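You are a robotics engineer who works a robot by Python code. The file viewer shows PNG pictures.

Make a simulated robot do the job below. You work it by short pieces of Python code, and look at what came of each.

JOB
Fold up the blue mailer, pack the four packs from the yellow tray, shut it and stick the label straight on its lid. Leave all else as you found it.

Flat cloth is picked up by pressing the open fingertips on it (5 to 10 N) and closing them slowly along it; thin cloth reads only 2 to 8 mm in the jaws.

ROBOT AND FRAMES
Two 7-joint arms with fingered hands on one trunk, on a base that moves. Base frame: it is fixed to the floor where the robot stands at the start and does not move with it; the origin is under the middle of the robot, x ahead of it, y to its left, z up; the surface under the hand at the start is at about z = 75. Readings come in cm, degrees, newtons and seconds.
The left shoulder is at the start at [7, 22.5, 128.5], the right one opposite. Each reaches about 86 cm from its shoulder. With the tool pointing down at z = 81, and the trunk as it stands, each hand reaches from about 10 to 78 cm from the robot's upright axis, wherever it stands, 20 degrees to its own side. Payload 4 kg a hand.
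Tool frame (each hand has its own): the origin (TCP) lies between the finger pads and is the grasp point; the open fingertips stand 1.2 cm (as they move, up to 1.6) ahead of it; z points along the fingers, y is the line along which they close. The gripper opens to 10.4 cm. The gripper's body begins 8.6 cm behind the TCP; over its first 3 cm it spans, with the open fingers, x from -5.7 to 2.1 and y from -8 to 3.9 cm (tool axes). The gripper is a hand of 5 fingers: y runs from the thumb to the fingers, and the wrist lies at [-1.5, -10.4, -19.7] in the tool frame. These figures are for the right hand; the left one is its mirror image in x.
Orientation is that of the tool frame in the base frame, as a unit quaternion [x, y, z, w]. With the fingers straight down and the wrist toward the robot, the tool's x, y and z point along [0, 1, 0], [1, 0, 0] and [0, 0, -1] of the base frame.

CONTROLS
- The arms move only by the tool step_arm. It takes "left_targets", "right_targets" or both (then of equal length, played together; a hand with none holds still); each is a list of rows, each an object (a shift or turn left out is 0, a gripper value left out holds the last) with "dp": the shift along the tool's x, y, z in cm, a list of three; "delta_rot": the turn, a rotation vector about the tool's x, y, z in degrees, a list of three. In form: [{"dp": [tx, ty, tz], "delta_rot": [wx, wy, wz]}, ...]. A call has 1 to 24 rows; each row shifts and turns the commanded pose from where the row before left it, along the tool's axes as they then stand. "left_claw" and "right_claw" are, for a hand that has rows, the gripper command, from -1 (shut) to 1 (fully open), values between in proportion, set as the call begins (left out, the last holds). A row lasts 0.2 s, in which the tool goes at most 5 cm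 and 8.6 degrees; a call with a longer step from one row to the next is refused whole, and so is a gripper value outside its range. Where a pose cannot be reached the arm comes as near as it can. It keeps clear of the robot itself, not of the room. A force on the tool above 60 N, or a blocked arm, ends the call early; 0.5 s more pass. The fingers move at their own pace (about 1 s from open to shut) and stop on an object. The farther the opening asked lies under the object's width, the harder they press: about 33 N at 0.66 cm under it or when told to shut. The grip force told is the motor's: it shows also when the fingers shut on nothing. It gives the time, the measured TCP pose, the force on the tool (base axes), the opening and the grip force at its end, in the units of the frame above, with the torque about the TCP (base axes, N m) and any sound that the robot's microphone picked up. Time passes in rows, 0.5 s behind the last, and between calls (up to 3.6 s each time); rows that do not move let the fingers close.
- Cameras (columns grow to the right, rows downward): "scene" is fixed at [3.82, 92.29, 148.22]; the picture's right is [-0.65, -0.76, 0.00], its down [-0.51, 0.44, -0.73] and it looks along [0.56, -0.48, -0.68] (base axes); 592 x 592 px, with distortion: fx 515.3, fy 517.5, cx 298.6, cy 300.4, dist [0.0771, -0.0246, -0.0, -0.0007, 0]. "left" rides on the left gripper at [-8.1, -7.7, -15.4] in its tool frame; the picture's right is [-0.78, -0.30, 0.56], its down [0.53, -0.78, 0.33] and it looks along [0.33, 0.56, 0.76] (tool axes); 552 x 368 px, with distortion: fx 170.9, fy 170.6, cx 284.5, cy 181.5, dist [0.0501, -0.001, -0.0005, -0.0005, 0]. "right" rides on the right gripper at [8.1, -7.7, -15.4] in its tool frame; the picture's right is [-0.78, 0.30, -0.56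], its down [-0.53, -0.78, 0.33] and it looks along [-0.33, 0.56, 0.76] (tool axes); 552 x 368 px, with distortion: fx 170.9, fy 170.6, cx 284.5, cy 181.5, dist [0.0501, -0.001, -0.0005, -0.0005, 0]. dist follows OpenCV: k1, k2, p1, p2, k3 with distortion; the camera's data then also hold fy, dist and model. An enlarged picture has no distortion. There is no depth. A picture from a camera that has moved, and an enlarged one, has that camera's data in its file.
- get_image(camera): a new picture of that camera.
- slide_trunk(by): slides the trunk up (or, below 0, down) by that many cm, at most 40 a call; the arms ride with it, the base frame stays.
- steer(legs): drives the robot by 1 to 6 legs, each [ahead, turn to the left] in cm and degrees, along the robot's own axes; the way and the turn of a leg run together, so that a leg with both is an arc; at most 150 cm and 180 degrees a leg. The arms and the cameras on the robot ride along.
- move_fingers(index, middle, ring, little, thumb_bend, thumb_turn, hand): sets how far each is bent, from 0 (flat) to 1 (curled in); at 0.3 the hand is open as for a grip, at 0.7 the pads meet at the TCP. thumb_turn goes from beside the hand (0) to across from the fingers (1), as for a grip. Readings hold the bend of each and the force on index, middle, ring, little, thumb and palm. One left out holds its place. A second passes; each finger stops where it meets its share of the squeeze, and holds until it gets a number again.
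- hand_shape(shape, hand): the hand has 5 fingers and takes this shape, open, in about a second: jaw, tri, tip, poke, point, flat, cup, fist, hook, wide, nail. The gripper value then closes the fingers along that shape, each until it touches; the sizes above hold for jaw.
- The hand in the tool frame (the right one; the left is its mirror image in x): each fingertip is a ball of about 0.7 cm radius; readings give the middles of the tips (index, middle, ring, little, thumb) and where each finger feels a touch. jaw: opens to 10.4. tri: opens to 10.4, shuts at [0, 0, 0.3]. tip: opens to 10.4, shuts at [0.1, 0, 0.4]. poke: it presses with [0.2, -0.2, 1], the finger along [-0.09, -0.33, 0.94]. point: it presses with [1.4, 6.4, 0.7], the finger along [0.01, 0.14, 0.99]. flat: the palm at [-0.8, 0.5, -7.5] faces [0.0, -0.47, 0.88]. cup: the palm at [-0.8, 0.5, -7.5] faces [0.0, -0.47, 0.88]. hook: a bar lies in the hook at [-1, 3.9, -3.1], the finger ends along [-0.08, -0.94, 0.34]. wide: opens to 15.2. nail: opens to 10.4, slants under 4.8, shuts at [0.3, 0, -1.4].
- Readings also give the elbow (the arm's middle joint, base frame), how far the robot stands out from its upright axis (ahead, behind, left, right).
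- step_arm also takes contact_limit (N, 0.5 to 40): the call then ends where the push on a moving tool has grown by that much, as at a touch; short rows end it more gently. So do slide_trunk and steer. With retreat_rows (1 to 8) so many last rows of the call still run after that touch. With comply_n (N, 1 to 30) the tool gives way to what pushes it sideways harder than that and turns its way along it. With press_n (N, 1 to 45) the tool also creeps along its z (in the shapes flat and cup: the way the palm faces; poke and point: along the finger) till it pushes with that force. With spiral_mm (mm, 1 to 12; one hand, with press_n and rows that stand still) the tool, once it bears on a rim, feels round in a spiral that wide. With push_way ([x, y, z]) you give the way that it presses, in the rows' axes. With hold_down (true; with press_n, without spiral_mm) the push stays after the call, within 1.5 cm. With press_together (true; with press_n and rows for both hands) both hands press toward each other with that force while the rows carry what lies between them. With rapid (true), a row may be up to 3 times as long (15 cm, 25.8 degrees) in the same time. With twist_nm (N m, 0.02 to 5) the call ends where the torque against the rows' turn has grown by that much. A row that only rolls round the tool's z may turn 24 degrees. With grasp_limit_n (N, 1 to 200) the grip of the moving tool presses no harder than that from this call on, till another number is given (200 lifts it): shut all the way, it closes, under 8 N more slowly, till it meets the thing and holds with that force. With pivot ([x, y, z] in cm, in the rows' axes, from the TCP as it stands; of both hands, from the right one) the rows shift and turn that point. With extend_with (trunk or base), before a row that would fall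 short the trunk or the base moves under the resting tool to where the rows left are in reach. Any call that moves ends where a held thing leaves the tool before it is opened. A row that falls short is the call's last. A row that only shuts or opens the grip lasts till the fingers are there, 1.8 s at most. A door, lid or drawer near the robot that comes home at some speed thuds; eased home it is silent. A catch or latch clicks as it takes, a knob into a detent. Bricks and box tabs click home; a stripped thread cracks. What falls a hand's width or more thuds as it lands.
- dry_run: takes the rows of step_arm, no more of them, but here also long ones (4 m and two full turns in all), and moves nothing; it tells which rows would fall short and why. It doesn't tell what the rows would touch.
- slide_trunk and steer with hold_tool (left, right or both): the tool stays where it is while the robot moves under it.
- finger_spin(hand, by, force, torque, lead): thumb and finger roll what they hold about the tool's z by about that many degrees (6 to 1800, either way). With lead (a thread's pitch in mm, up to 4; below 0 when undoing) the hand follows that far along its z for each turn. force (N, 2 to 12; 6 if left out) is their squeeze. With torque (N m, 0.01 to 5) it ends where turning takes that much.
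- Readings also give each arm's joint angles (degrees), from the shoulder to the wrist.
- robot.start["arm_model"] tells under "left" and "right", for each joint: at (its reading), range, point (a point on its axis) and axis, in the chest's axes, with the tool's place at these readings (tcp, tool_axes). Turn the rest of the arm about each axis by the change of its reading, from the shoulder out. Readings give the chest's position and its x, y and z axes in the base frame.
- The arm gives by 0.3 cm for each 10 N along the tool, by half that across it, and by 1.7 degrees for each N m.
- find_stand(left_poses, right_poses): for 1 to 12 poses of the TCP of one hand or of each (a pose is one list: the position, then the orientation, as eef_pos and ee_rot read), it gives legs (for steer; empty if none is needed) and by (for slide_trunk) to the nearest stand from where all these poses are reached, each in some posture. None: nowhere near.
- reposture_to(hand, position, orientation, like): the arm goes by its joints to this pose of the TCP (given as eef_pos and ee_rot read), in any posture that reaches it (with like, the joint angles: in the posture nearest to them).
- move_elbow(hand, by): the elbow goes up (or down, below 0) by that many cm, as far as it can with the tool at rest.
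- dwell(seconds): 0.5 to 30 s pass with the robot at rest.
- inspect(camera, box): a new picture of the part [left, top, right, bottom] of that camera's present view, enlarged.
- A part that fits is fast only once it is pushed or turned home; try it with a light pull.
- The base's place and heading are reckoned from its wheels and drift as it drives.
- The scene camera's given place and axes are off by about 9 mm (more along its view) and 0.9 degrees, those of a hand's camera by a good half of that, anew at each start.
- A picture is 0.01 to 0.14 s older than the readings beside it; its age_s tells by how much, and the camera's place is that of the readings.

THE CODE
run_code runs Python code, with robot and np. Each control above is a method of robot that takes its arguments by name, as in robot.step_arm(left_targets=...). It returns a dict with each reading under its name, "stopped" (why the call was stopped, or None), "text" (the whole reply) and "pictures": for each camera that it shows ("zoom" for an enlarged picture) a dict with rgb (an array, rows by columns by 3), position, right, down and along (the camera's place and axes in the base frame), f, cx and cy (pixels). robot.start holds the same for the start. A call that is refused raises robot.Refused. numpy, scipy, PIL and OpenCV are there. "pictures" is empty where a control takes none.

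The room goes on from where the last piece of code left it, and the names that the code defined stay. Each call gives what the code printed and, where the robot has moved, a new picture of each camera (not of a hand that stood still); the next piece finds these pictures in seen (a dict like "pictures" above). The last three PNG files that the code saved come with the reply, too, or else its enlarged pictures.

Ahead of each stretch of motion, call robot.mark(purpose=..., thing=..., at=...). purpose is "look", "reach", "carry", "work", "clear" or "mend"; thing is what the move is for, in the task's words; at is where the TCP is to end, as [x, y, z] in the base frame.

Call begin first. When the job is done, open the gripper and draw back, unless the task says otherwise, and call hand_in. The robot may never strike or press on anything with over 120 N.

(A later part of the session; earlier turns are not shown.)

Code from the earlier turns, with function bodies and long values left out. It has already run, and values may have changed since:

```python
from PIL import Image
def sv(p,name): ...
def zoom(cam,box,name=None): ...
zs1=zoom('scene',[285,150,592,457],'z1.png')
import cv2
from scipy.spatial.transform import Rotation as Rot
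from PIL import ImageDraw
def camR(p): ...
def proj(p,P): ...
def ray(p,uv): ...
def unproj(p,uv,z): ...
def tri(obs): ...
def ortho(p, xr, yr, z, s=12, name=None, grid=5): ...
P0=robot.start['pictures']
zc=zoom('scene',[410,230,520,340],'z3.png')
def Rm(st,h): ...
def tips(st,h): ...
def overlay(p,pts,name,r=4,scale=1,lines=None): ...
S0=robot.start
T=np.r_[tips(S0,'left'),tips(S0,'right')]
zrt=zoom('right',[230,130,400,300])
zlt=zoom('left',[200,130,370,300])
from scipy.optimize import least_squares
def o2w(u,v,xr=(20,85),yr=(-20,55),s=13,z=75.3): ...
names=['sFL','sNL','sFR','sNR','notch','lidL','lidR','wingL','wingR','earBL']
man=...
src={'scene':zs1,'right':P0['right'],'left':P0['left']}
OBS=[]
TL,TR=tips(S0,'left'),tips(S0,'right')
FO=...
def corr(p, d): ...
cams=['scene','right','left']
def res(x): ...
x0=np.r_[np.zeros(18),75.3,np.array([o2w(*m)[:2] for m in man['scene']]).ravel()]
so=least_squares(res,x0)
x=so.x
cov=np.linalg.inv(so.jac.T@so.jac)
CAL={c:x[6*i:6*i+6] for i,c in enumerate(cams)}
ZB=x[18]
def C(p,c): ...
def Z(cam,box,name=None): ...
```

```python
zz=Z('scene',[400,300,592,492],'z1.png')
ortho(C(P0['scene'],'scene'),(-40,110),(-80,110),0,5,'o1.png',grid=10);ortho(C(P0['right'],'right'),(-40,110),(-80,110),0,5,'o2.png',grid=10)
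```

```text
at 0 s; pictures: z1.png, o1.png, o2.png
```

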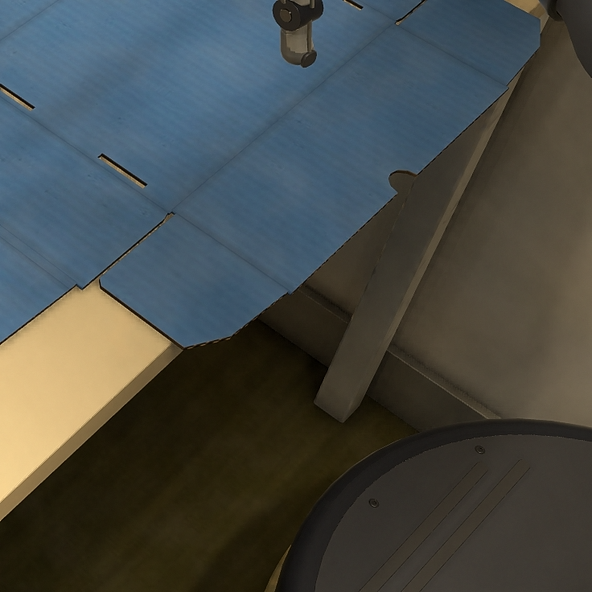

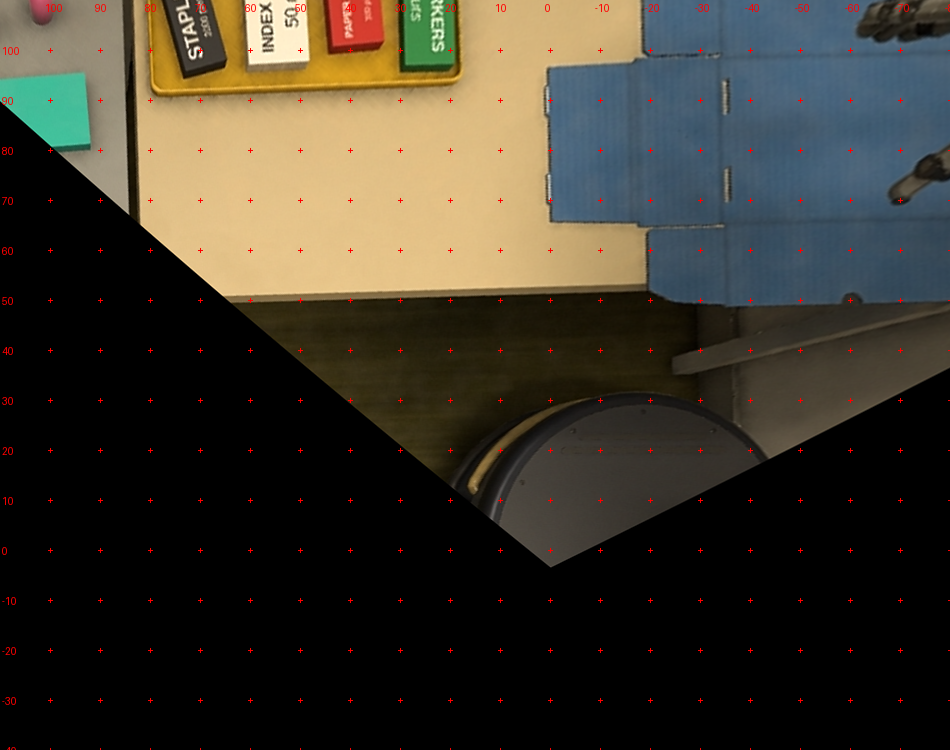

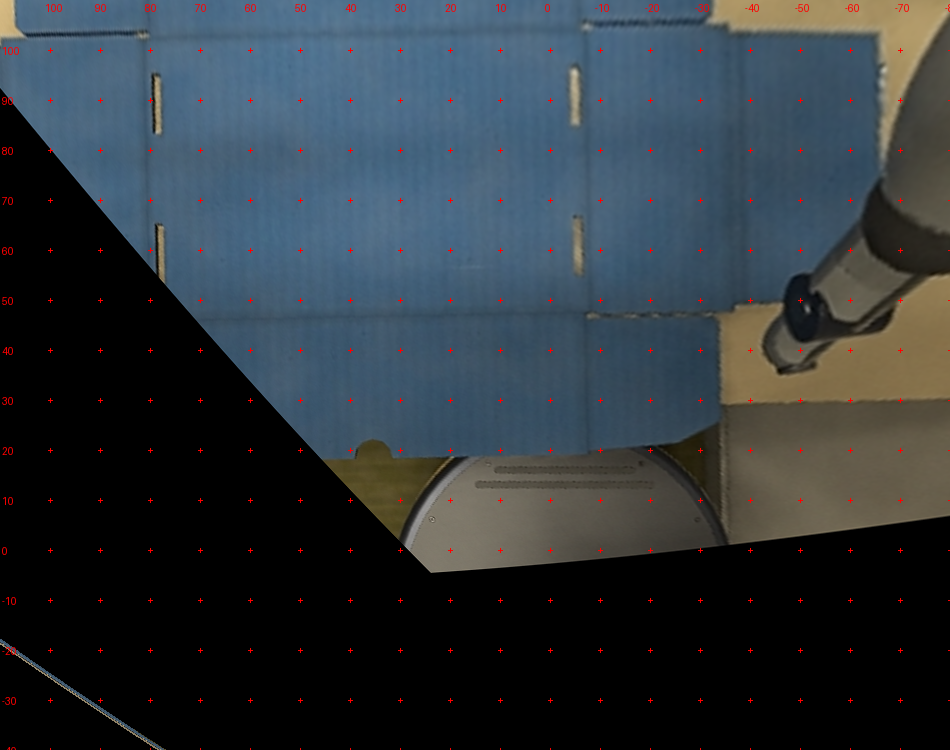

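```python
def planeview(p,O,eu,ev,ur,vr,s=20,name=None,grid=2):
    # picture right = eu, picture up = ev
    W=int((ur[1]-ur[0])*s);H=int((vr[1]-vr[0])*s)
    U=ur[0]+(np.arange(W)+.5)/s;V=vr[1]-(np.arange(H)+.5)/s
    VV,UU=np.meshgrid(V,U,indexing='ij')
    P=np.array(O)+UU.reshape(-1,1)*np.array(eu)+VV.reshape(-1,1)*np.array(ev)
    uv=proj(p,P).astype(np.float32)
    I=Image.fromarray(cv2.remap(p['rgb'],uv[:,0].reshape(H,W),uv[:,1].reshape(H,W),cv2.INTER_CUBIC));D=ImageDraw.Draw(I)
    for u in np.arange(np.ceil(ur[0]/grid)*grid,ur[1],grid):
        D.text(((u-ur[0])*s-5,2),'%g'%u,fill=(255,0,0))
        for v in np.arange(np.ceil(vr[0]/grid)*grid,vr[1],grid):
            a,b=(u-ur[0])*s,(vr[1]-v)*s;D.line([a-2,b,a+2,b],fill=(255,0,0));D.line([a,b-2,a,b+2],fill=(255,0,0))
    for v in np.arange(np.ceil(vr[0]/grid)*grid,vr[1],grid): D.text((2,(vr[1]-v)*s-5),'%g'%v,fill=(255,0,0))
    if name:I.save(name)
    return I
zh=Z('scene',[400,160,592,352],'z1.png')
O=np.array(S0['left_eef_pos'])
planeview(zh,O+[0,0,0],[1,0,0],[0,0,1],(-20,12),(-6,24),28,'o1.png')
planeview(zh,O+[0,4.3,0],[1,0,0],[0,0,1],(-20,12),(-6,24),28,'o2.png')
```

```text
at 0 s; pictures: z1.png, o1.png, o2.png
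```

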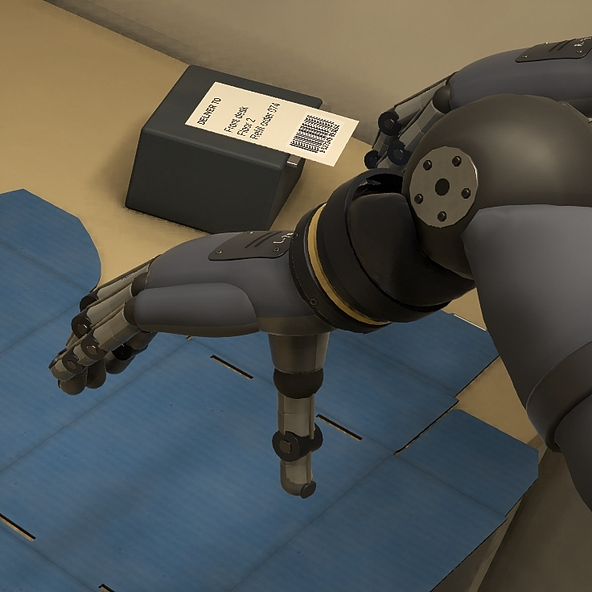

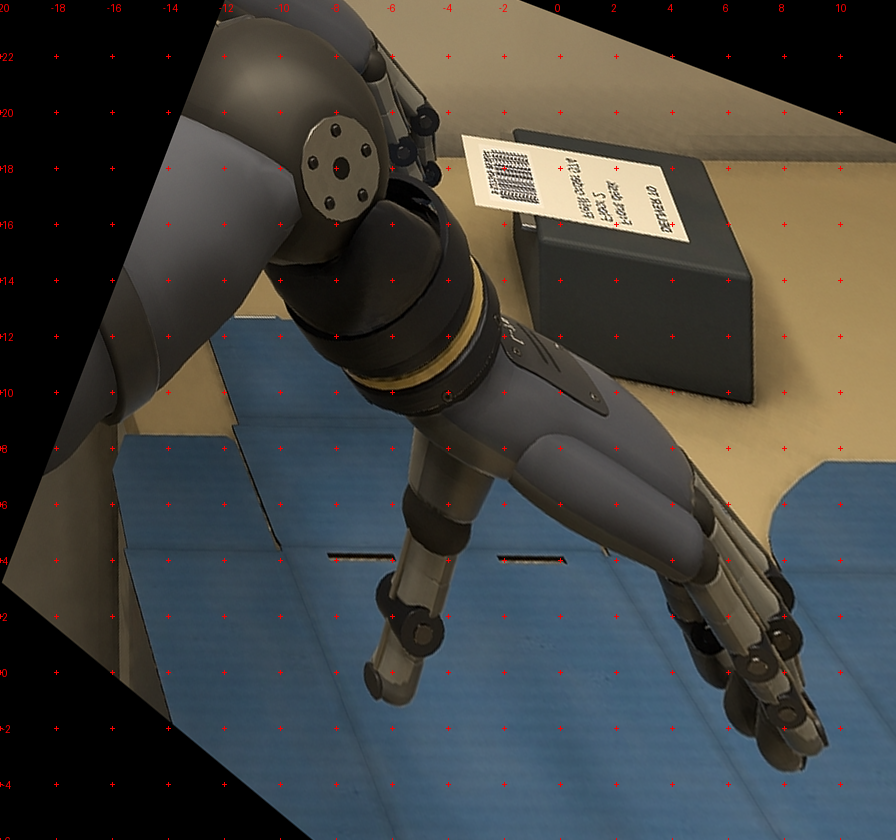

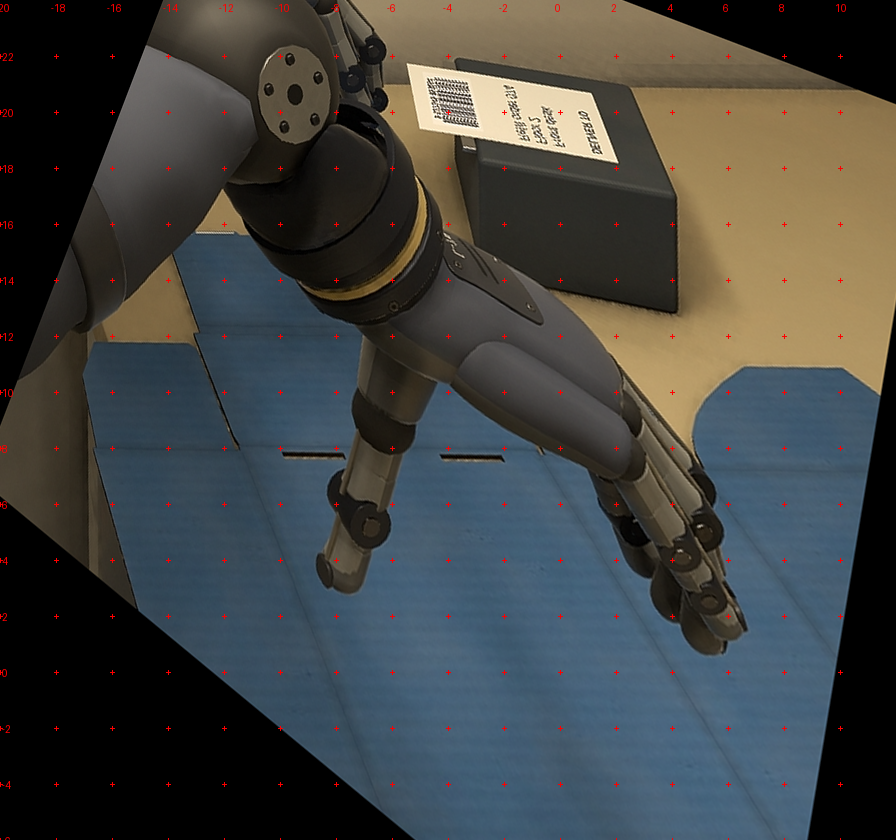

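```python
np.set_printoptions(precision=2,suppress=True,linewidth=160)
R0=np.array([[0,1,0],[1,0,0],[0,0,-1.]])
def rz(a): return Rot.from_euler('z',a,degrees=True).as_matrix()
def ry(a): return Rot.from_euler('y',a,degrees=True).as_matrix()
def rx(a): return Rot.from_euler('x',a,degrees=True).as_matrix()
def ori(yaw=0,pitch=0,roll=0): return rz(yaw)@ry(-pitch)@rx(roll)@R0
def quat(R): return list(map(float,Rot.from_matrix(R).as_quat()))
def pose7(p,R): return [*map(float,p),*quat(R)]
def at(pt,R,off): return np.array(pt,float)-R@np.array(off,float)   # TCP so that tool point off lies at pt
AM=S0['arm_model']
def fk(h,q):
    m=AM[h];R=np.eye(3);t=np.zeros(3);pts=[]
    for i in range(7):
        p=np.array(m['point'][i]);pts.append(R@p+t)
        Ri=Rot.from_rotvec(np.radians(q[i]-m['at'][i])*np.array(m['axis'][i])).as_matrix()
        t=t+R@(p-Ri@p);R=R@Ri
    return R@np.array(m['tcp'])+t,R@np.array(m['tool_axes']).T,np.array(pts)
def ik(h,p,R,chest,q0,w=0.02):
    lo,hi=np.array(AM[h]['range']).T;q0=np.clip(q0,lo+.5,hi-.5)
    def f(q):
        a,B,_=fk(h,q);return np.r_[a+chest-p,np.degrees(Rot.from_matrix(B@R.T).as_rotvec())*.3,(q-q0)*w*.1]
    s=least_squares(f,q0,bounds=(lo,hi));return s.x,np.linalg.norm(s.fun[:6]),fk(h,s.x)[2][3]+chest
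FT=np.array([-.6,10.4,-1.9])
def testposes(xb,yb,dz):
    off=np.array([xb,yb,dz]);cx,cy=33.7,31
    L={'wing0':(at([cx+24,cy+13,75.7],ori(-60,8),FT),ori(-60,8)),
       'wing120':(at([cx+1,cy+13,89.5],ori(-85,8),FT),ori(-85,8)),
       'front0':(at([cx-16,cy+2,73],ori(-45,8),FT),ori(-45,8)),
       'front0b':(at([cx-16,cy+2,73],ori(-30,8),FT),ori(-30,8)),
       'side0':(at([cx-7,cy+19,73],ori(-45,8),FT),ori(-45,8)),
       'roll':(np.array([cx-2,cy+12.5,79]),ori(-90)),
       'staples':(np.array([54,80.5,77]),ori(100)),'staples2':(np.array([54,80.5,77]),ori(-80)),'markers':(np.array([57,59,77]),ori(-90))}
    Rr={'press0':(np.array([40,17,76]),ori(0,5)),'press1':(np.array([cx-3,cy,76]),ori(0,20)),'roll':(np.array([cx-2,cy-12.5,79]),ori(90)),
        'side0':(at([cx-7,cy-19,73],ori(45,8),FT*[-1,1,1]),ori(45,8)),'label':(np.array([52,-12,84]),ori(10,60))}
    for h,D in(('left',L),('right',Rr)):
        for k,(p,R) in D.items():
            r=robot.find_stand(**{h+'_poses':[pose7(p-off,R)]})
            print(h,k,r.get('legs'),r.get('by'))
r=robot.find_stand(left_poses=[pose7([40,20,80],ori())]);print(r)
testposes(-6,31,-10)
```

```text
{'stopped': None, 'text': 'legs: []\nby: 0.0', 'legs': [], 'by': 0.0, 'pictures': {}}
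left wing0 [[7.5, 0.0]] 0.0
left wing120 [] 0.0
left front0 [] 0.0
left front0b [] 0.0
left side0 [] 0.0
left roll [] 0.0
left staples [[7.5, 0.0]] -10.0
left staples2 [[0.0, 45.0], [21.21, 0.0], [0.0, -45.0]] 0.0
left markers [[0.0, 26.6], [16.77, 0.0], [0.0, -26.6]] 0.0
right press0 [] 0.0
right press1 [] 0.0
right roll [] 0.0
right side0 [] 0.0
right label [] 0.0
at 0 s; pictures: scene
```

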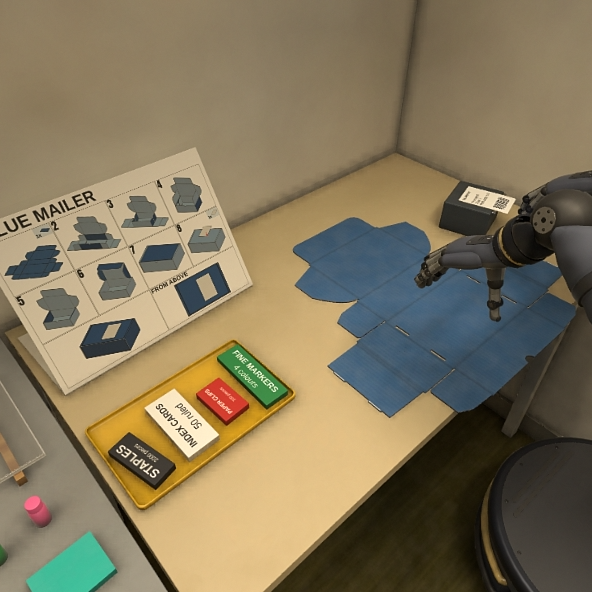

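```python
def poses(cx=33.7,cy=31):
    L={'wing0':(at([cx+24,cy+13,75.7],ori(-60,8),FT),ori(-60,8)),
       'wing0b':(at([cx+24,cy+13,75.7],ori(-45,8),FT),ori(-45,8)),
       'wing120':(at([cx+1,cy+13,89.5],ori(-85,8),FT),ori(-85,8)),
       'front0':(at([cx-16,cy+2,73],ori(-45,8),FT),ori(-45,8)),
       'side0':(at([cx-7,cy+19,73],ori(-45,8),FT),ori(-45,8)),
       'roll':(np.array([cx-2,cy+12.5,79]),ori(-90)),
       'staples':(np.array([54,80.5,77]),ori(100)),'markers2':(np.array([57,59,77]),ori(90)),'markers':(np.array([57,59,77]),ori(-90))}
    Rr={'press0':(np.array([40,17,76]),ori(0,5)),'press1':(np.array([cx-3,cy,76]),ori(0,20)),'roll':(np.array([cx-2,cy-12.5,79]),ori(90)),
        'side0':(at([cx-7,cy-19,73],ori(45,8),FT*[-1,1,1]),ori(45,8)),'label':(np.array([52,-12,84]),ori(10,60))}
    return L,Rr
def chk(xb,yb,dz):
    ch=np.array([xb,yb,128.5+dz]);L,Rr=poses()
    for h,D in(('left',L),('right',Rr)):
        for k,(p,R) in D.items():
            q,e,el=ik(h,p,R,ch,np.array([10,30,0,90,0,-40,0.]))
            w=p+R@np.array([1.5 if h=='left' else -1.5,-10.4,-19.7])
            print(h,k,np.round(q),round(e,2),'elbow',el,'wrist',w,round(np.linalg.norm(w-ch-[7,22.5*(1 if h=='left' else -1),0]),1))
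chk(-6,31,-10)
```

```text
left wing0 [ 27.  16.  -3.  66.  57. -74. -69.] 0.0 elbow [17.01 62.44 91.02] wrist [47.98 65.03 90.43] 55.9
left wing0b [ 17.  21. -11.  82.  53. -60. -44.] 0.0 elbow [11.95 64.97 89.52] wrist [42.87 61.8  90.43] 51.1
left wing120 [  8.  38.  -1. 112.  83. -94. -59.] 0.0 elbow [ 6.58 73.65 92.92] wrist [ 34.78  67.17 104.23] 39.1
left front0 [-46.  35. -30. 130.  -1. -29.   1.] 0.0 elbow [-17.72  71.64  98.19] wrist [ 2.87 50.8  87.73] 30.9
left side0 [-38.  70. -23. 120.  21.  -7.  15.] 0.0 elbow [ -4.85  84.31 108.11] wrist [11.87 67.8  87.73] 35.6
left roll [ 11.  33. -26. 115.  65. -84. -51.] 0.0 elbow [ 8.11 70.62 91.16] wrist [33.2 53.9 98.7] 37.8
left staples [ 43.  15.   7.  49. -31. -90.  84.] 0.0 elbow [24.3  62.   96.68] wrist [54.33 70.   96.7 ] 59.9
left markers2 [ 42.  -4.  -2.  54. -39. -97.  90.] 0.0 elbow [24.54 50.88 95.46] wrist [55.5 48.6 96.7] 58.9
left markers [  58.   13.    7.   23.   36.  -92. -107.] 0.01 elbow [ 29.19  61.36 103.17] wrist [58.5 69.4 96.7] 63.5
right press0 [ -6.   2. -15. 118. -10. -70.  15.] 0.0 elbow [-0.7  7.6 85.5] wrist [27.92 15.5  94.72] 36.6
right press1 [-30. -11. -35. 117. -54. -45.  36.] 0.0 elbow [-13.72  15.82  89.82] wrist [14.19 29.5  90.95] 37.1
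right roll [ 11.  33. -26. 115.  65. -84. -51.] 0.0 elbow [ 8.13 -8.65 91.14] wrist [33.2  8.1 98.7] 37.8
right side0 [-38.  70. -23. 120.  21.  -7.  15.] 0.0 elbow [ -4.87 -22.34 108.07] wrist [11.87 -5.8  87.73] 35.6
right label [-5. 43. -5. 80. 12. 26. 31.] 0.0 elbow [  0.92 -14.09  94.35] wrist [ 30.34 -17.34  84.84] 51.6
at 0 s; pictures: none, as the robot has not moved
```

```python
def chk2(xb,yb,dz):
    off=np.array([xb,yb,dz]);L,Rr=poses();out=[]
    for h,D in(('left',L),('right',Rr)):
        for k,(p,R) in D.items():
            r=robot.find_stand(**{h+'_poses':[pose7(p-off,R)]})
            if r['legs'] or r['by']: out.append((h[0],k,r['legs'],r['by']))
    print((xb,yb,dz),out)
for a in[(-6,31,-5),(-3,31,0),(-3,31,-6),(0,31,0),(0,31,-6),(0,33,-10)]: chk2(*a)
chk(-3,31,-4)
```

```text
(-6, 31, -5) [('l', 'wing0', [], -20.0), ('l', 'wing0b', [], -10.0), ('l', 'staples', [[7.5, 0.0]], -10.0), ('l', 'markers2', [[7.5, 0.0]], -10.0), ('l', 'markers', [[0.0, 26.6], [16.77, 0.0], [0.0, -26.6]], 0.0), ('r', 'label', [], -10.0)]
(-3, 31, 0) [('l', 'wing0', [], -20.0), ('l', 'wing0b', [], -10.0), ('l', 'staples', [[7.5, 0.0]], -10.0), ('l', 'markers2', [[7.5, 0.0]], -10.0), ('l', 'markers', [[7.5, 0.0]], -20.0), ('r', 'label', [], -10.0)]
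(-3, 31, -6) [('l', 'wing0', [], -10.0), ('l', 'staples', [[0.0, 45.0], [10.61, 0.0], [0.0, -45.0]], 0.0), ('l', 'markers2', [[7.5, 0.0]], 0.0), ('l', 'markers', [[0.0, 45.0], [10.61, 0.0], [0.0, -45.0]], -10.0), ('r', 'label', [], -10.0)]
(0, 31, 0) [('l', 'wing0', [], -10.0), ('l', 'wing0b', [], -10.0), ('l', 'staples', [], -20.0), ('l', 'markers2', [], -20.0), ('l', 'markers', [[7.5, 0.0]], -10.0), ('r', 'label', [], -10.0)]
(0, 31, -6) [('l', 'wing0', [], -10.0), ('l', 'staples', [[7.5, 0.0]], 0.0), ('l', 'markers2', [], -10.0), ('l', 'markers', [[7.5, 0.0]], -10.0)]
(0, 33, -10) [('l', 'staples', [], -10.0), ('l', 'markers2', [], -10.0), ('l', 'markers', [[7.5, 0.0]], 0.0)]
left wing0 [ 21.  15.  -2.  62.  58. -69. -76.] 0.0 elbow [17.49 61.72 95.48] wrist [47.98 65.03 90.43] 56.8
left wing0b [ 12.  20. -11.  78.  55. -53. -51.] 0.0 elbow [12.14 64.41 94.4 ] wrist [42.87 61.8  90.43] 52.3
left wing120 [ -2.  37.  -1. 112.  81. -87. -66.] 0.0 elbow [ 4.96 73.53 98.25] wrist [ 34.78  67.17 104.23] 39.3
left front0 [-47.  31. -31. 117.  -4. -18.  -1.] 0.0 elbow [-16.04  69.61 103.74] wrist [ 2.87 50.8  87.73] 36.9
left side0 [-35.  63. -31. 110.  15.  -2.  13.] 0.0 elbow [ -3.73  82.34 110.37] wrist [11.87 67.8  87.73] 40.2
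left roll [  3.  34. -29. 112.  62. -75. -56.] 0.0 elbow [ 7.44 71.2  96.82] wrist [33.2 53.9 98.7] 39.0
left staples [ 36.  14.   8.  49. -31. -85.  87.] 0.0 elbow [24.57 61.67 99.97] wrist [54.33 70.   96.7 ] 59.8
left markers2 [ 35.  -5.  -1.  55. -40. -92.  93.] 0.0 elbow [24.58 50.76 98.79] wrist [55.5 48.6 96.7] 58.7
left markers [  50.   14.    6.   26.   39.  -89. -110.] 0.01 elbow [ 29.75  61.43 105.38] wrist [58.5 69.4 96.7] 63.2
right press0 [-14.   1. -14. 113. -13. -58.  16.] 0.0 elbow [-2.19  8.22 92.03] wrist [27.92 15.5  94.72] 38.8
right press1 [-31.  -6. -35. 108. -64. -40.  53.] 0.0 elbow [-11.67  12.9   95.73] wrist [14.19 29.5  90.95] 40.9
right roll [  4.  34. -29. 112.  62. -75. -56.] 0.0 elbow [ 7.46 -9.22 96.8 ] wrist [33.2  8.1 98.7] 39.0
right side0 [-35.  63. -31. 110.  15.  -2.  13.] 0.0 elbow [ -3.74 -20.37 110.34] wrist [11.87 -5.8  87.73] 40.2
right label [-7. 39. -5. 72.  9. 35. 30.] 0.0 elbow [  2.98 -12.04  98.6 ] wrist [ 30.34 -17.34  84.84] 54.2
at 0 s; pictures: scene
```

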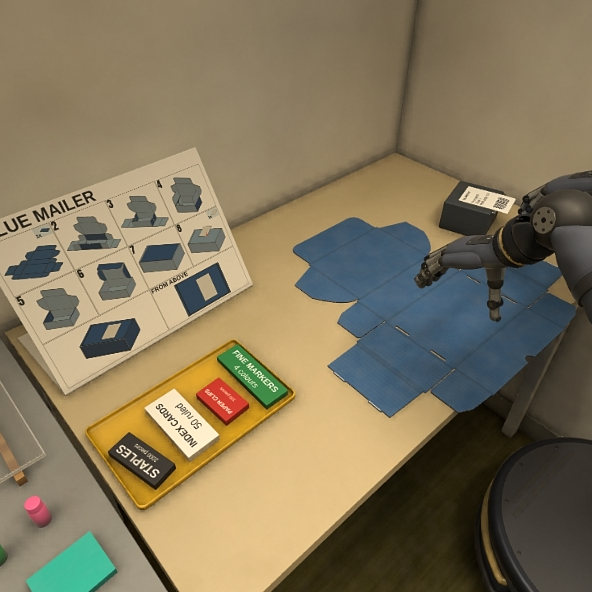

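```python
ST=dict(S0)
def upd(r,show=True):
    for k,v in r.items():
        if k not in('pictures','text'): ST[k]=v
    if show: brief(r)
    return r
def brief(r):
    if r.get('stopped'): print('STOPPED',r['stopped'])
    known=set(S0.keys())
    for k in r:
        if k not in known: print('  *',k,r[k])
    for h in('left','right'):
        if h+'_eef_pos' in r:
            print(h[0],'p',r[h+'_eef_pos'],'F',r[h+'_ft_force'],'M',r[h+'_moment'],'w',r[h+'_gripper_width'],'ff',r[h+'_finger forces'],'el',r[h+'_elbow'])
robot.mark(purpose='reach',thing='blue mailer (stand in front of it)',at=[34,34,85])
r=robot.steer(legs=[[0,95]]);print(r['text']);upd(r,False);
```

```text
clock: 4.9
left_eef_pos: [-35.09, 31.52, 92.9]
left_ee_rot: [-0.06, 0.998, 0.001, 0.0]
left_ft_force: [-0.6, -0.2, -0.3]
left_moment: [0.0, 0.0, 0.02]
left_gripper_width: 10.35
left_finger_force: 0.1
left_shape: jaw
left_bend: [0.3, 0.3, 0.3, 0.3, 0.3, 0.97]
left_finger forces: [0.1, 0.0, 0.1, 0.0, 0.0, 0.1]
left_fingertips: [[-0.62, 5.77, 0.33], [1.12, 5.89, 0.35], [2.81, 6.02, 0.01], [4.3, 5.74, -1.91], [0.0, -5.96, 0.23]]
left_joint angles: [-27.6, 39.2, 10.1, 139.3, 26.5, -72.8, 24.2]
left_elbow: [-42.98, -8.2, 105.32]
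right_eef_pos: [-5.67, 36.93, 90.72]
right_ee_rot: [-0.06, 0.998, 0.0, -0.001]
right_ft_force: [0.1, 1.2, 0.0]
right_moment: [0.0, 0.01, 0.01]
right_gripper_width: 10.36
right_finger_force: 0.1
right_shape: jaw
right_bend: [0.3, 0.3, 0.3, 0.3, 0.3, 0.97]
right_finger forces: [0.0, 0.0, 0.0, 0.0, 0.0, 0.0]
right_fingertips: [[0.55, 5.72, 0.21], [-1.16, 5.88, 0.37], [-2.74, 5.92, -0.02], [-4.31, 5.7, -1.88], [-0.01, -5.86, 0.23]]
right_joint angles: [-3.9, -5.2, -44.5, 121.5, -30.6, -92.0, 33.2]
right_elbow: [17.08, 8.29, 95.61]
trunk travel left (down, up): [-78.0, 16.0]
robot x, y, heading: [-0.22, -0.22, 97.0]
stands out: [44.9, 27.0, 51.4, 30.8]
chest position: [-0.0, 0.02, 128.49]
chest axes: [[-0.1199, 0.9928, -0.0001], [-0.9928, -0.1199, -0.0002], [-0.0002, 0.0, 1.0]]
at 5 s; pictures: scene, right, left
```

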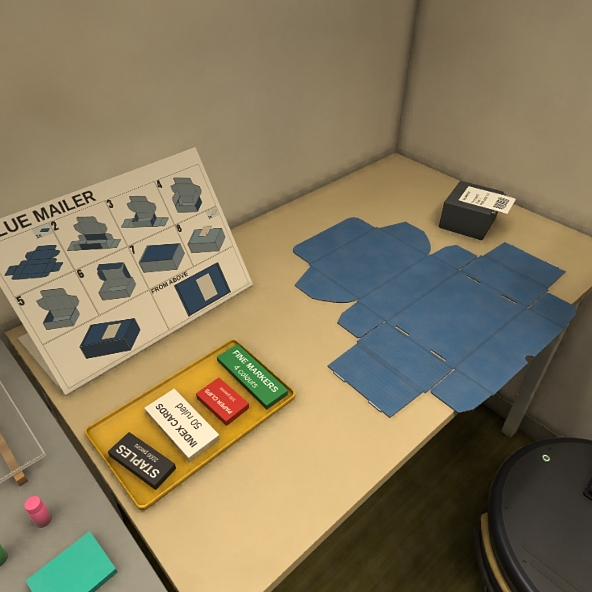

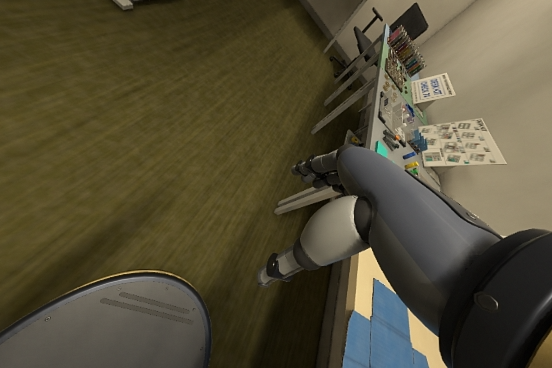

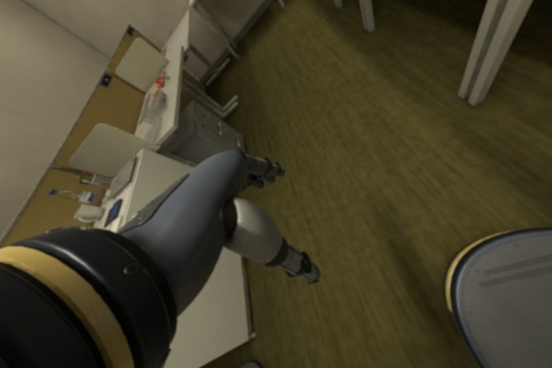

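```python
pl=C(seen['left'],'left')
print(unproj(pl,[(250,337),(245,260),(243,140)],0), unproj(pl,[(135,150)],75))
REFblank=zoom('scene',[285,150,592,457]);REFlabel=zoom('scene',[425,160,535,270]);REFtray=zoom('scene',[80,310,300,530]);REFscene=seen['scene']
ortho(C(REFblank,'scene'),(22,86),(-16,50),ZB,16,'o1.png');sv(REFlabel,'z1.png')
```

```text
[[-134.93    3.98    0.  ]
 [-135.08   49.56    0.  ]
 [-123.8   176.06    0.  ]] [[-170.95  144.45   75.  ]]
at 5 s; pictures: o1.png, z1.png
```

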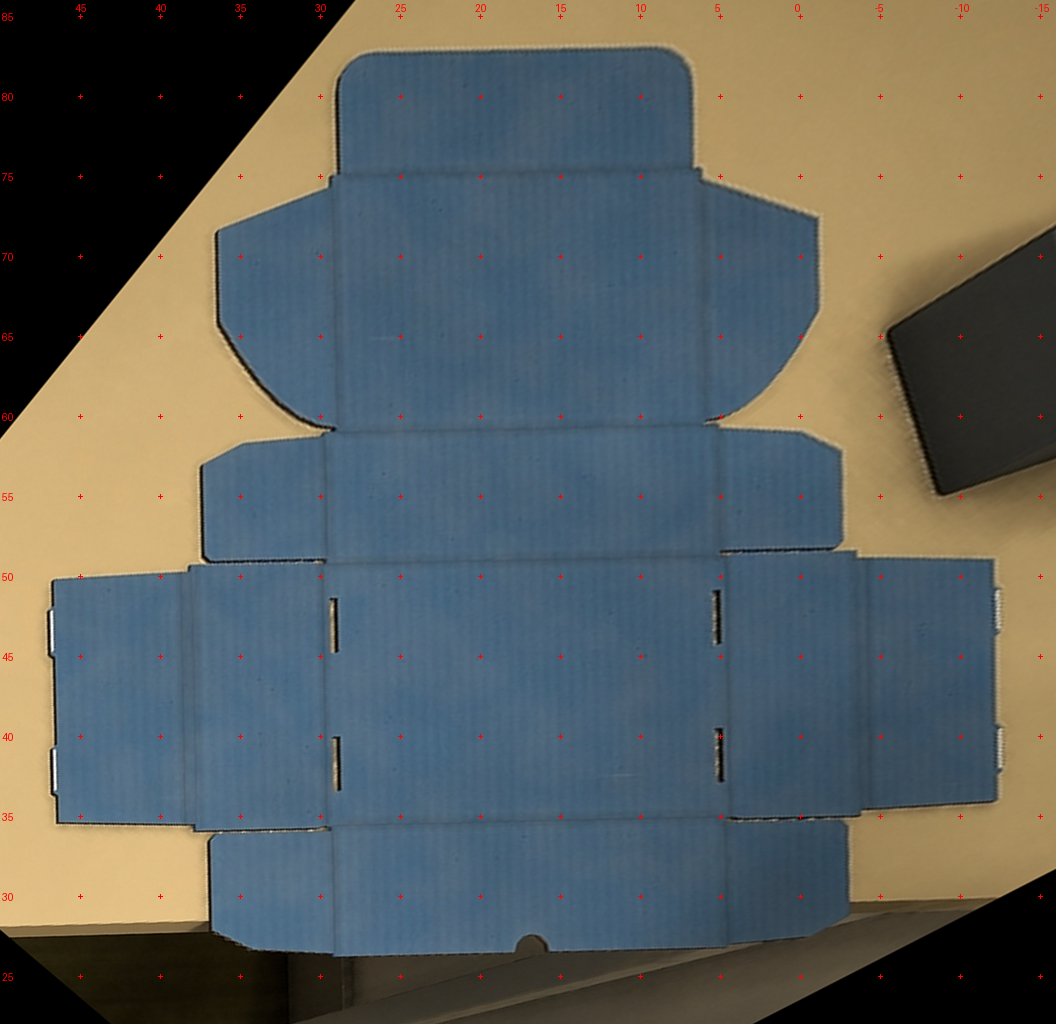

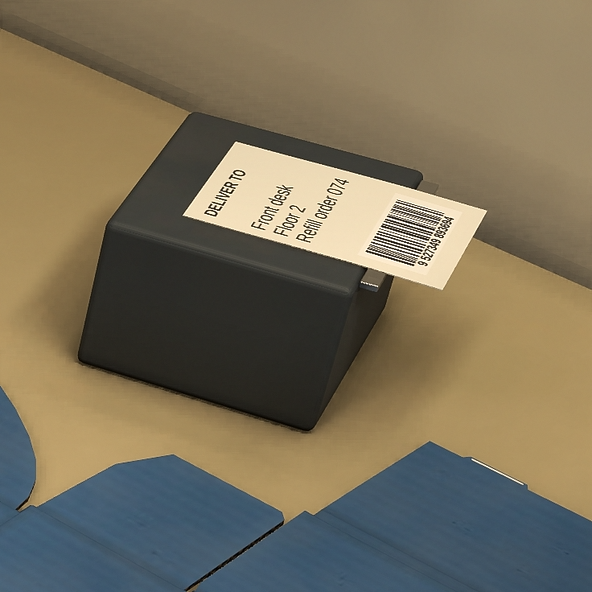

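```python
r=robot.steer(legs=[[33,0],[0,-94.5]]);upd(r);print(r['robot x, y, heading'],r['chest position'],r['chest axes'])
```

```text
l p [30.68, 65.09, 92.97] F [-0.8, -0.3, 0.5] M [0.0, 0.01, 0.04] w 10.35 ff [0.0, 0.0, 0.1, 0.0, 0.0, 0.0] el [-8.34, 76.36, 105.09]
r p [33.41, 35.26, 90.83] F [-0.7, 0.2, 0.5] M [-0.05, 0.02, -0.01] w 10.36 ff [0.1, 0.1, 0.0, 0.0, 0.0, 0.0] el [2.83, 15.0, 95.63]
[-4.37, 32.82, 1.4] [-3.89, 32.94, 128.44] [[0.9996, 0.0295, -0.0001], [-0.0295, 0.9996, -0.0002], [0.0001, 0.0002, 1.0]]
at 11 s; pictures: scene, right, left
```

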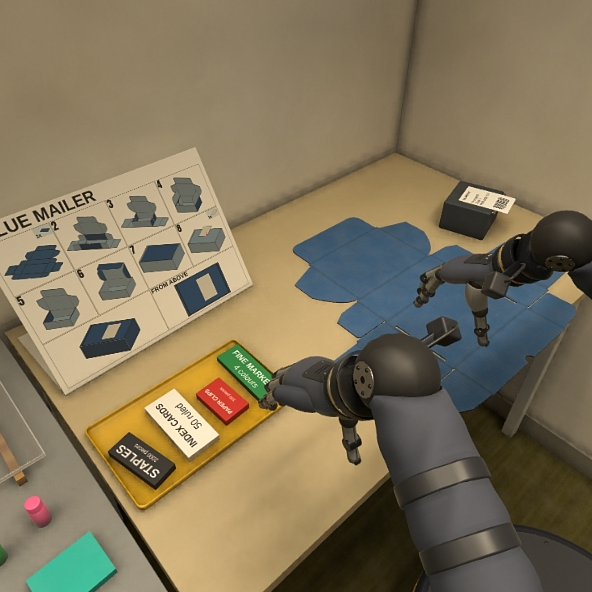

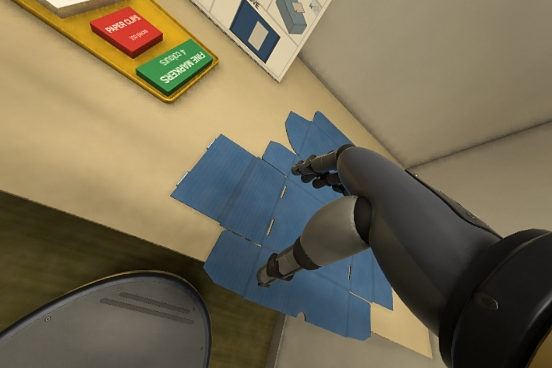

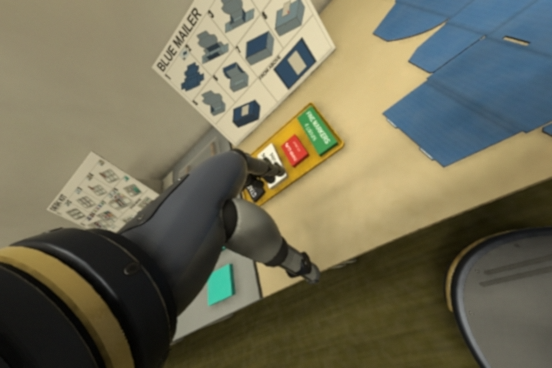

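```python
BX={'c':np.array([42.85,17.05,ZB]),'yaw':1.2}
def W(a,b=None,h=None):
    P=np.array(a,float) if b is None else np.array([a,b,h],float)
    return BX['c']+P@rz(BX['yaw']).T
def Bc(P): return (np.array(P,float)-BX['c'])@rz(BX['yaw'])
def rot_about(P,O,ax,deg): return (np.array(P,float)-O)@Rot.from_rotvec(np.radians(deg)*np.array(ax,float)).as_matrix().T+O
def panels(A={}):
    g=lambda k:A.get(k,0);D={}
    z=lambda L:np.c_[np.array(L,float),np.zeros(len(L))]
    D['floor']=z([(-8.15,-12.6),(-8.15,12.6),(8.15,12.6),(8.15,-12.6)])
    fw=lambda P:rot_about(P,np.array([-8.15,0,0]),[0,1,0],g('front'))
    bw=lambda P:rot_about(P,np.array([8.15,0,0]),[0,-1,0],g('back'))
    ld=lambda P:bw(rot_about(P,np.array([16.35,0,0]),[0,-1,0],g('lid')))
    D['front']=fw(z([(-8.15,-12.3),(-8.15,12.3),(-16.3,12.3),(-16.3,-12.3)]))
    D['back']=bw(z([(8.15,-12.3),(8.15,12.3),(16.35,12.3),(16.35,-12.3)]))
    D['lid']=ld(z([(16.35,-11.5),(16.35,11.5),(32.4,11.5),(32.4,-11.5)]))
    D['tuck']=ld(rot_about(z([(32.4,-11.1),(32.4,11.1),(38.2,11.1),(39.5,10.5),(40.05,9.2),(40.05,-9.2),(39.5,-10.5),(38.2,-11.1)]),np.array([32.4,0,0]),[0,-1,0],g('tuck')))
    for s,n in((1,'L'),(-1,'R')):
        m=lambda L:z(L)*[1,s,1]
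        rb=lambda P,b,k:rot_about(P,np.array([0,s*b,0]),[s,0,0],g(k))
        D['ef'+n]=fw(rb(m([(-8.5,12.3),(-8.5,19.4),(-9.1,20),(-14.5,20),(-15.7,17.5),(-16.0,12.3)]),12.3,'ef'+n))
        D['eb'+n]=bw(rb(m([(8.5,12.3),(8.5,19.4),(9.1,20),(14.5,20),(15.7,17.5),(16.0,12.3)]),12.3,'eb'+n))
        D['w'+n]=ld(rb(m([(16.6,11.5),(17.3,13.5),(18.8,15.5),(23.2,18.8),(29.1,18.8),(31.7,11.5)]),11.5,'w'+n))
        D['o'+n]=rb(m([(-8.3,12.6),(-8.3,20.8),(8.3,20.8),(8.3,12.6)]),12.6,'o'+n)
        inn=m([(-7.9,21.5),(-7.6,29.45),(7.6,29.45),(7.9,21.5)])
        D['i'+n]=rb(rot_about(rot_about(inn,np.array([0,s*21.5,0]),[s,0,0],g('i'+n)/2),np.array([0,s*20.8,0]),[s,0,0],g('i'+n)/2),12.6,'o'+n)
        for a0 in(-4.3,4.3): D['s%s%d'%(n,a0)]=m([(a0-1.7,11.78),(a0-1.7,12.2),(a0+1.7,12.2),(a0+1.7,11.78)])
    return D
def blines(A={}):
    out=[]
    for P in panels(A).values():
        P=np.r_[P,P[:1]];out.append(W(np.concatenate([np.linspace(P[i],P[i+1],6) for i in range(len(P)-1)])))
    return out
def show(p,A,name,scale=1.7,pts=None): overlay(p,pts,name,scale=scale,lines=blines(A))
show(C(REFblank,'scene'),{},'o1.png');show(Z('right',[140,80,420,360]),{},'o2.png');show(Z('left',[352,0,552,200]),{},'o3.png')
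```

```text
at 11 s; pictures: o1.png, o2.png, o3.png
```

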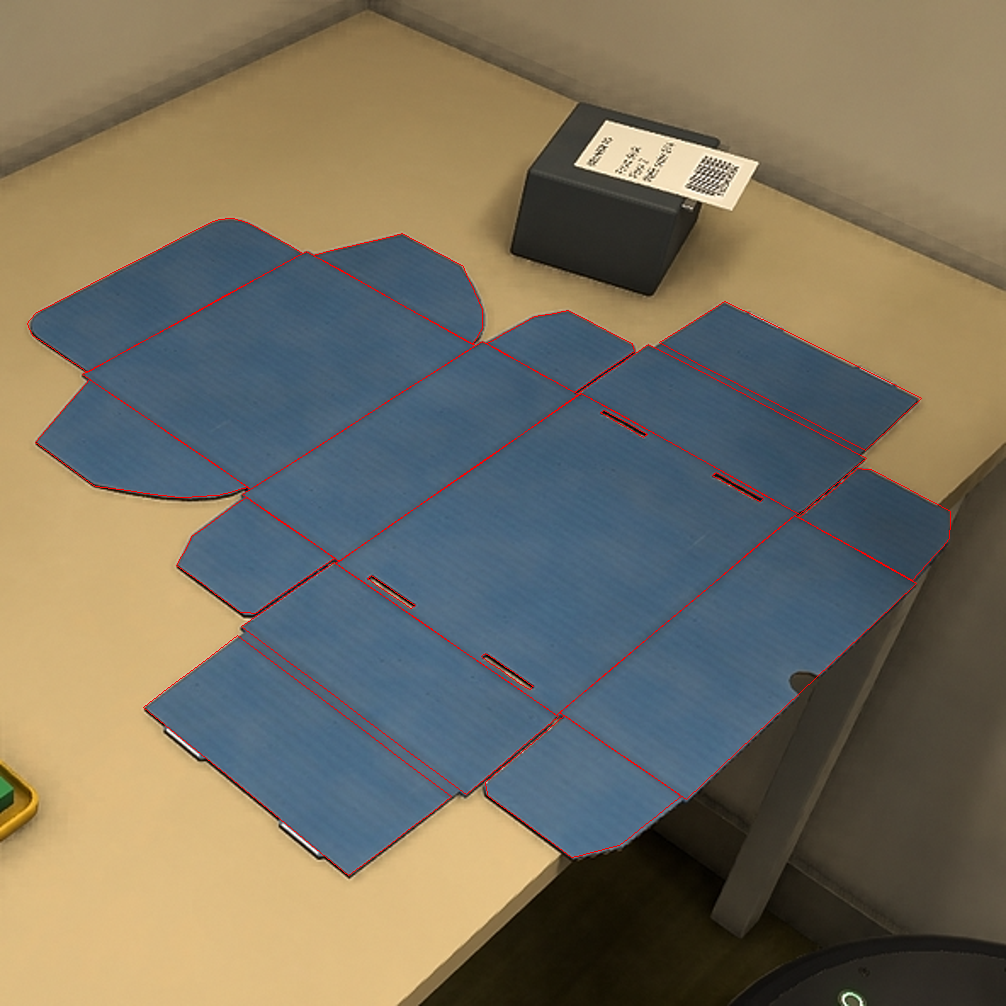

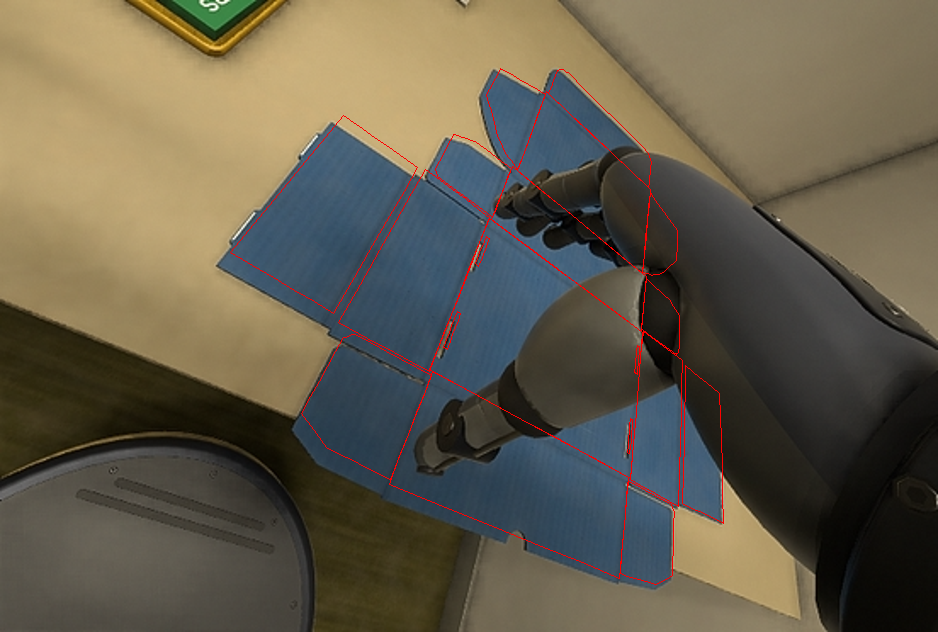

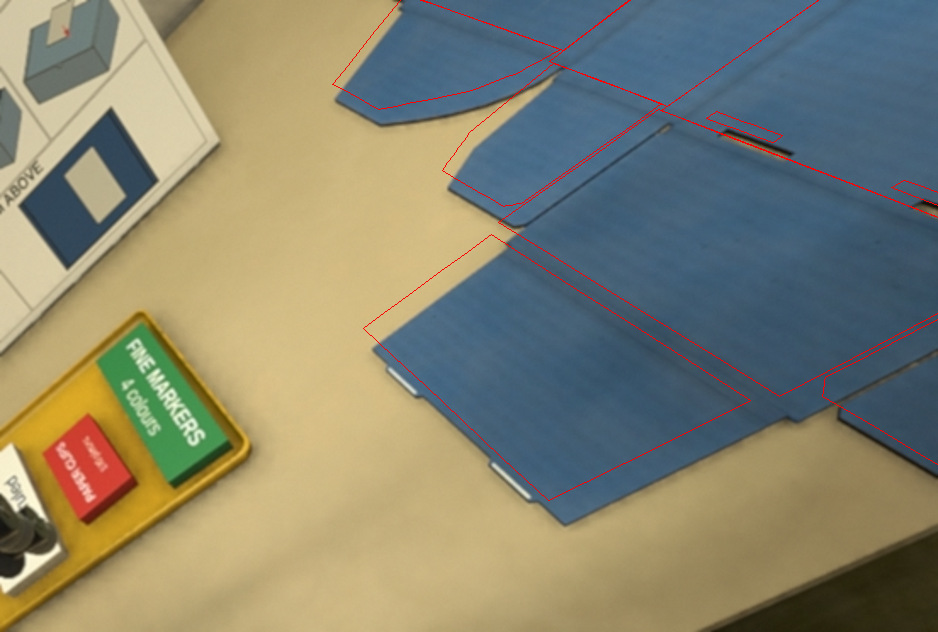

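```python
S1=dict(ST);T1=np.r_[tips(S1,'left'),tips(S1,'right')]
zA=zoom('scene',[400,255,500,355]);zB=zoom('scene',[255,365,365,475])
overlay(C(zA,'scene'),T1,'z1.png',scale=1.5);overlay(C(zB,'scene'),T1,'z2.png',scale=1.5)
zR1=zoom('right',[140,80,420,360]);zL1=zoom('left',[352,0,552,200])
```

```text
at 11 s; pictures: z1.png, z2.png
```

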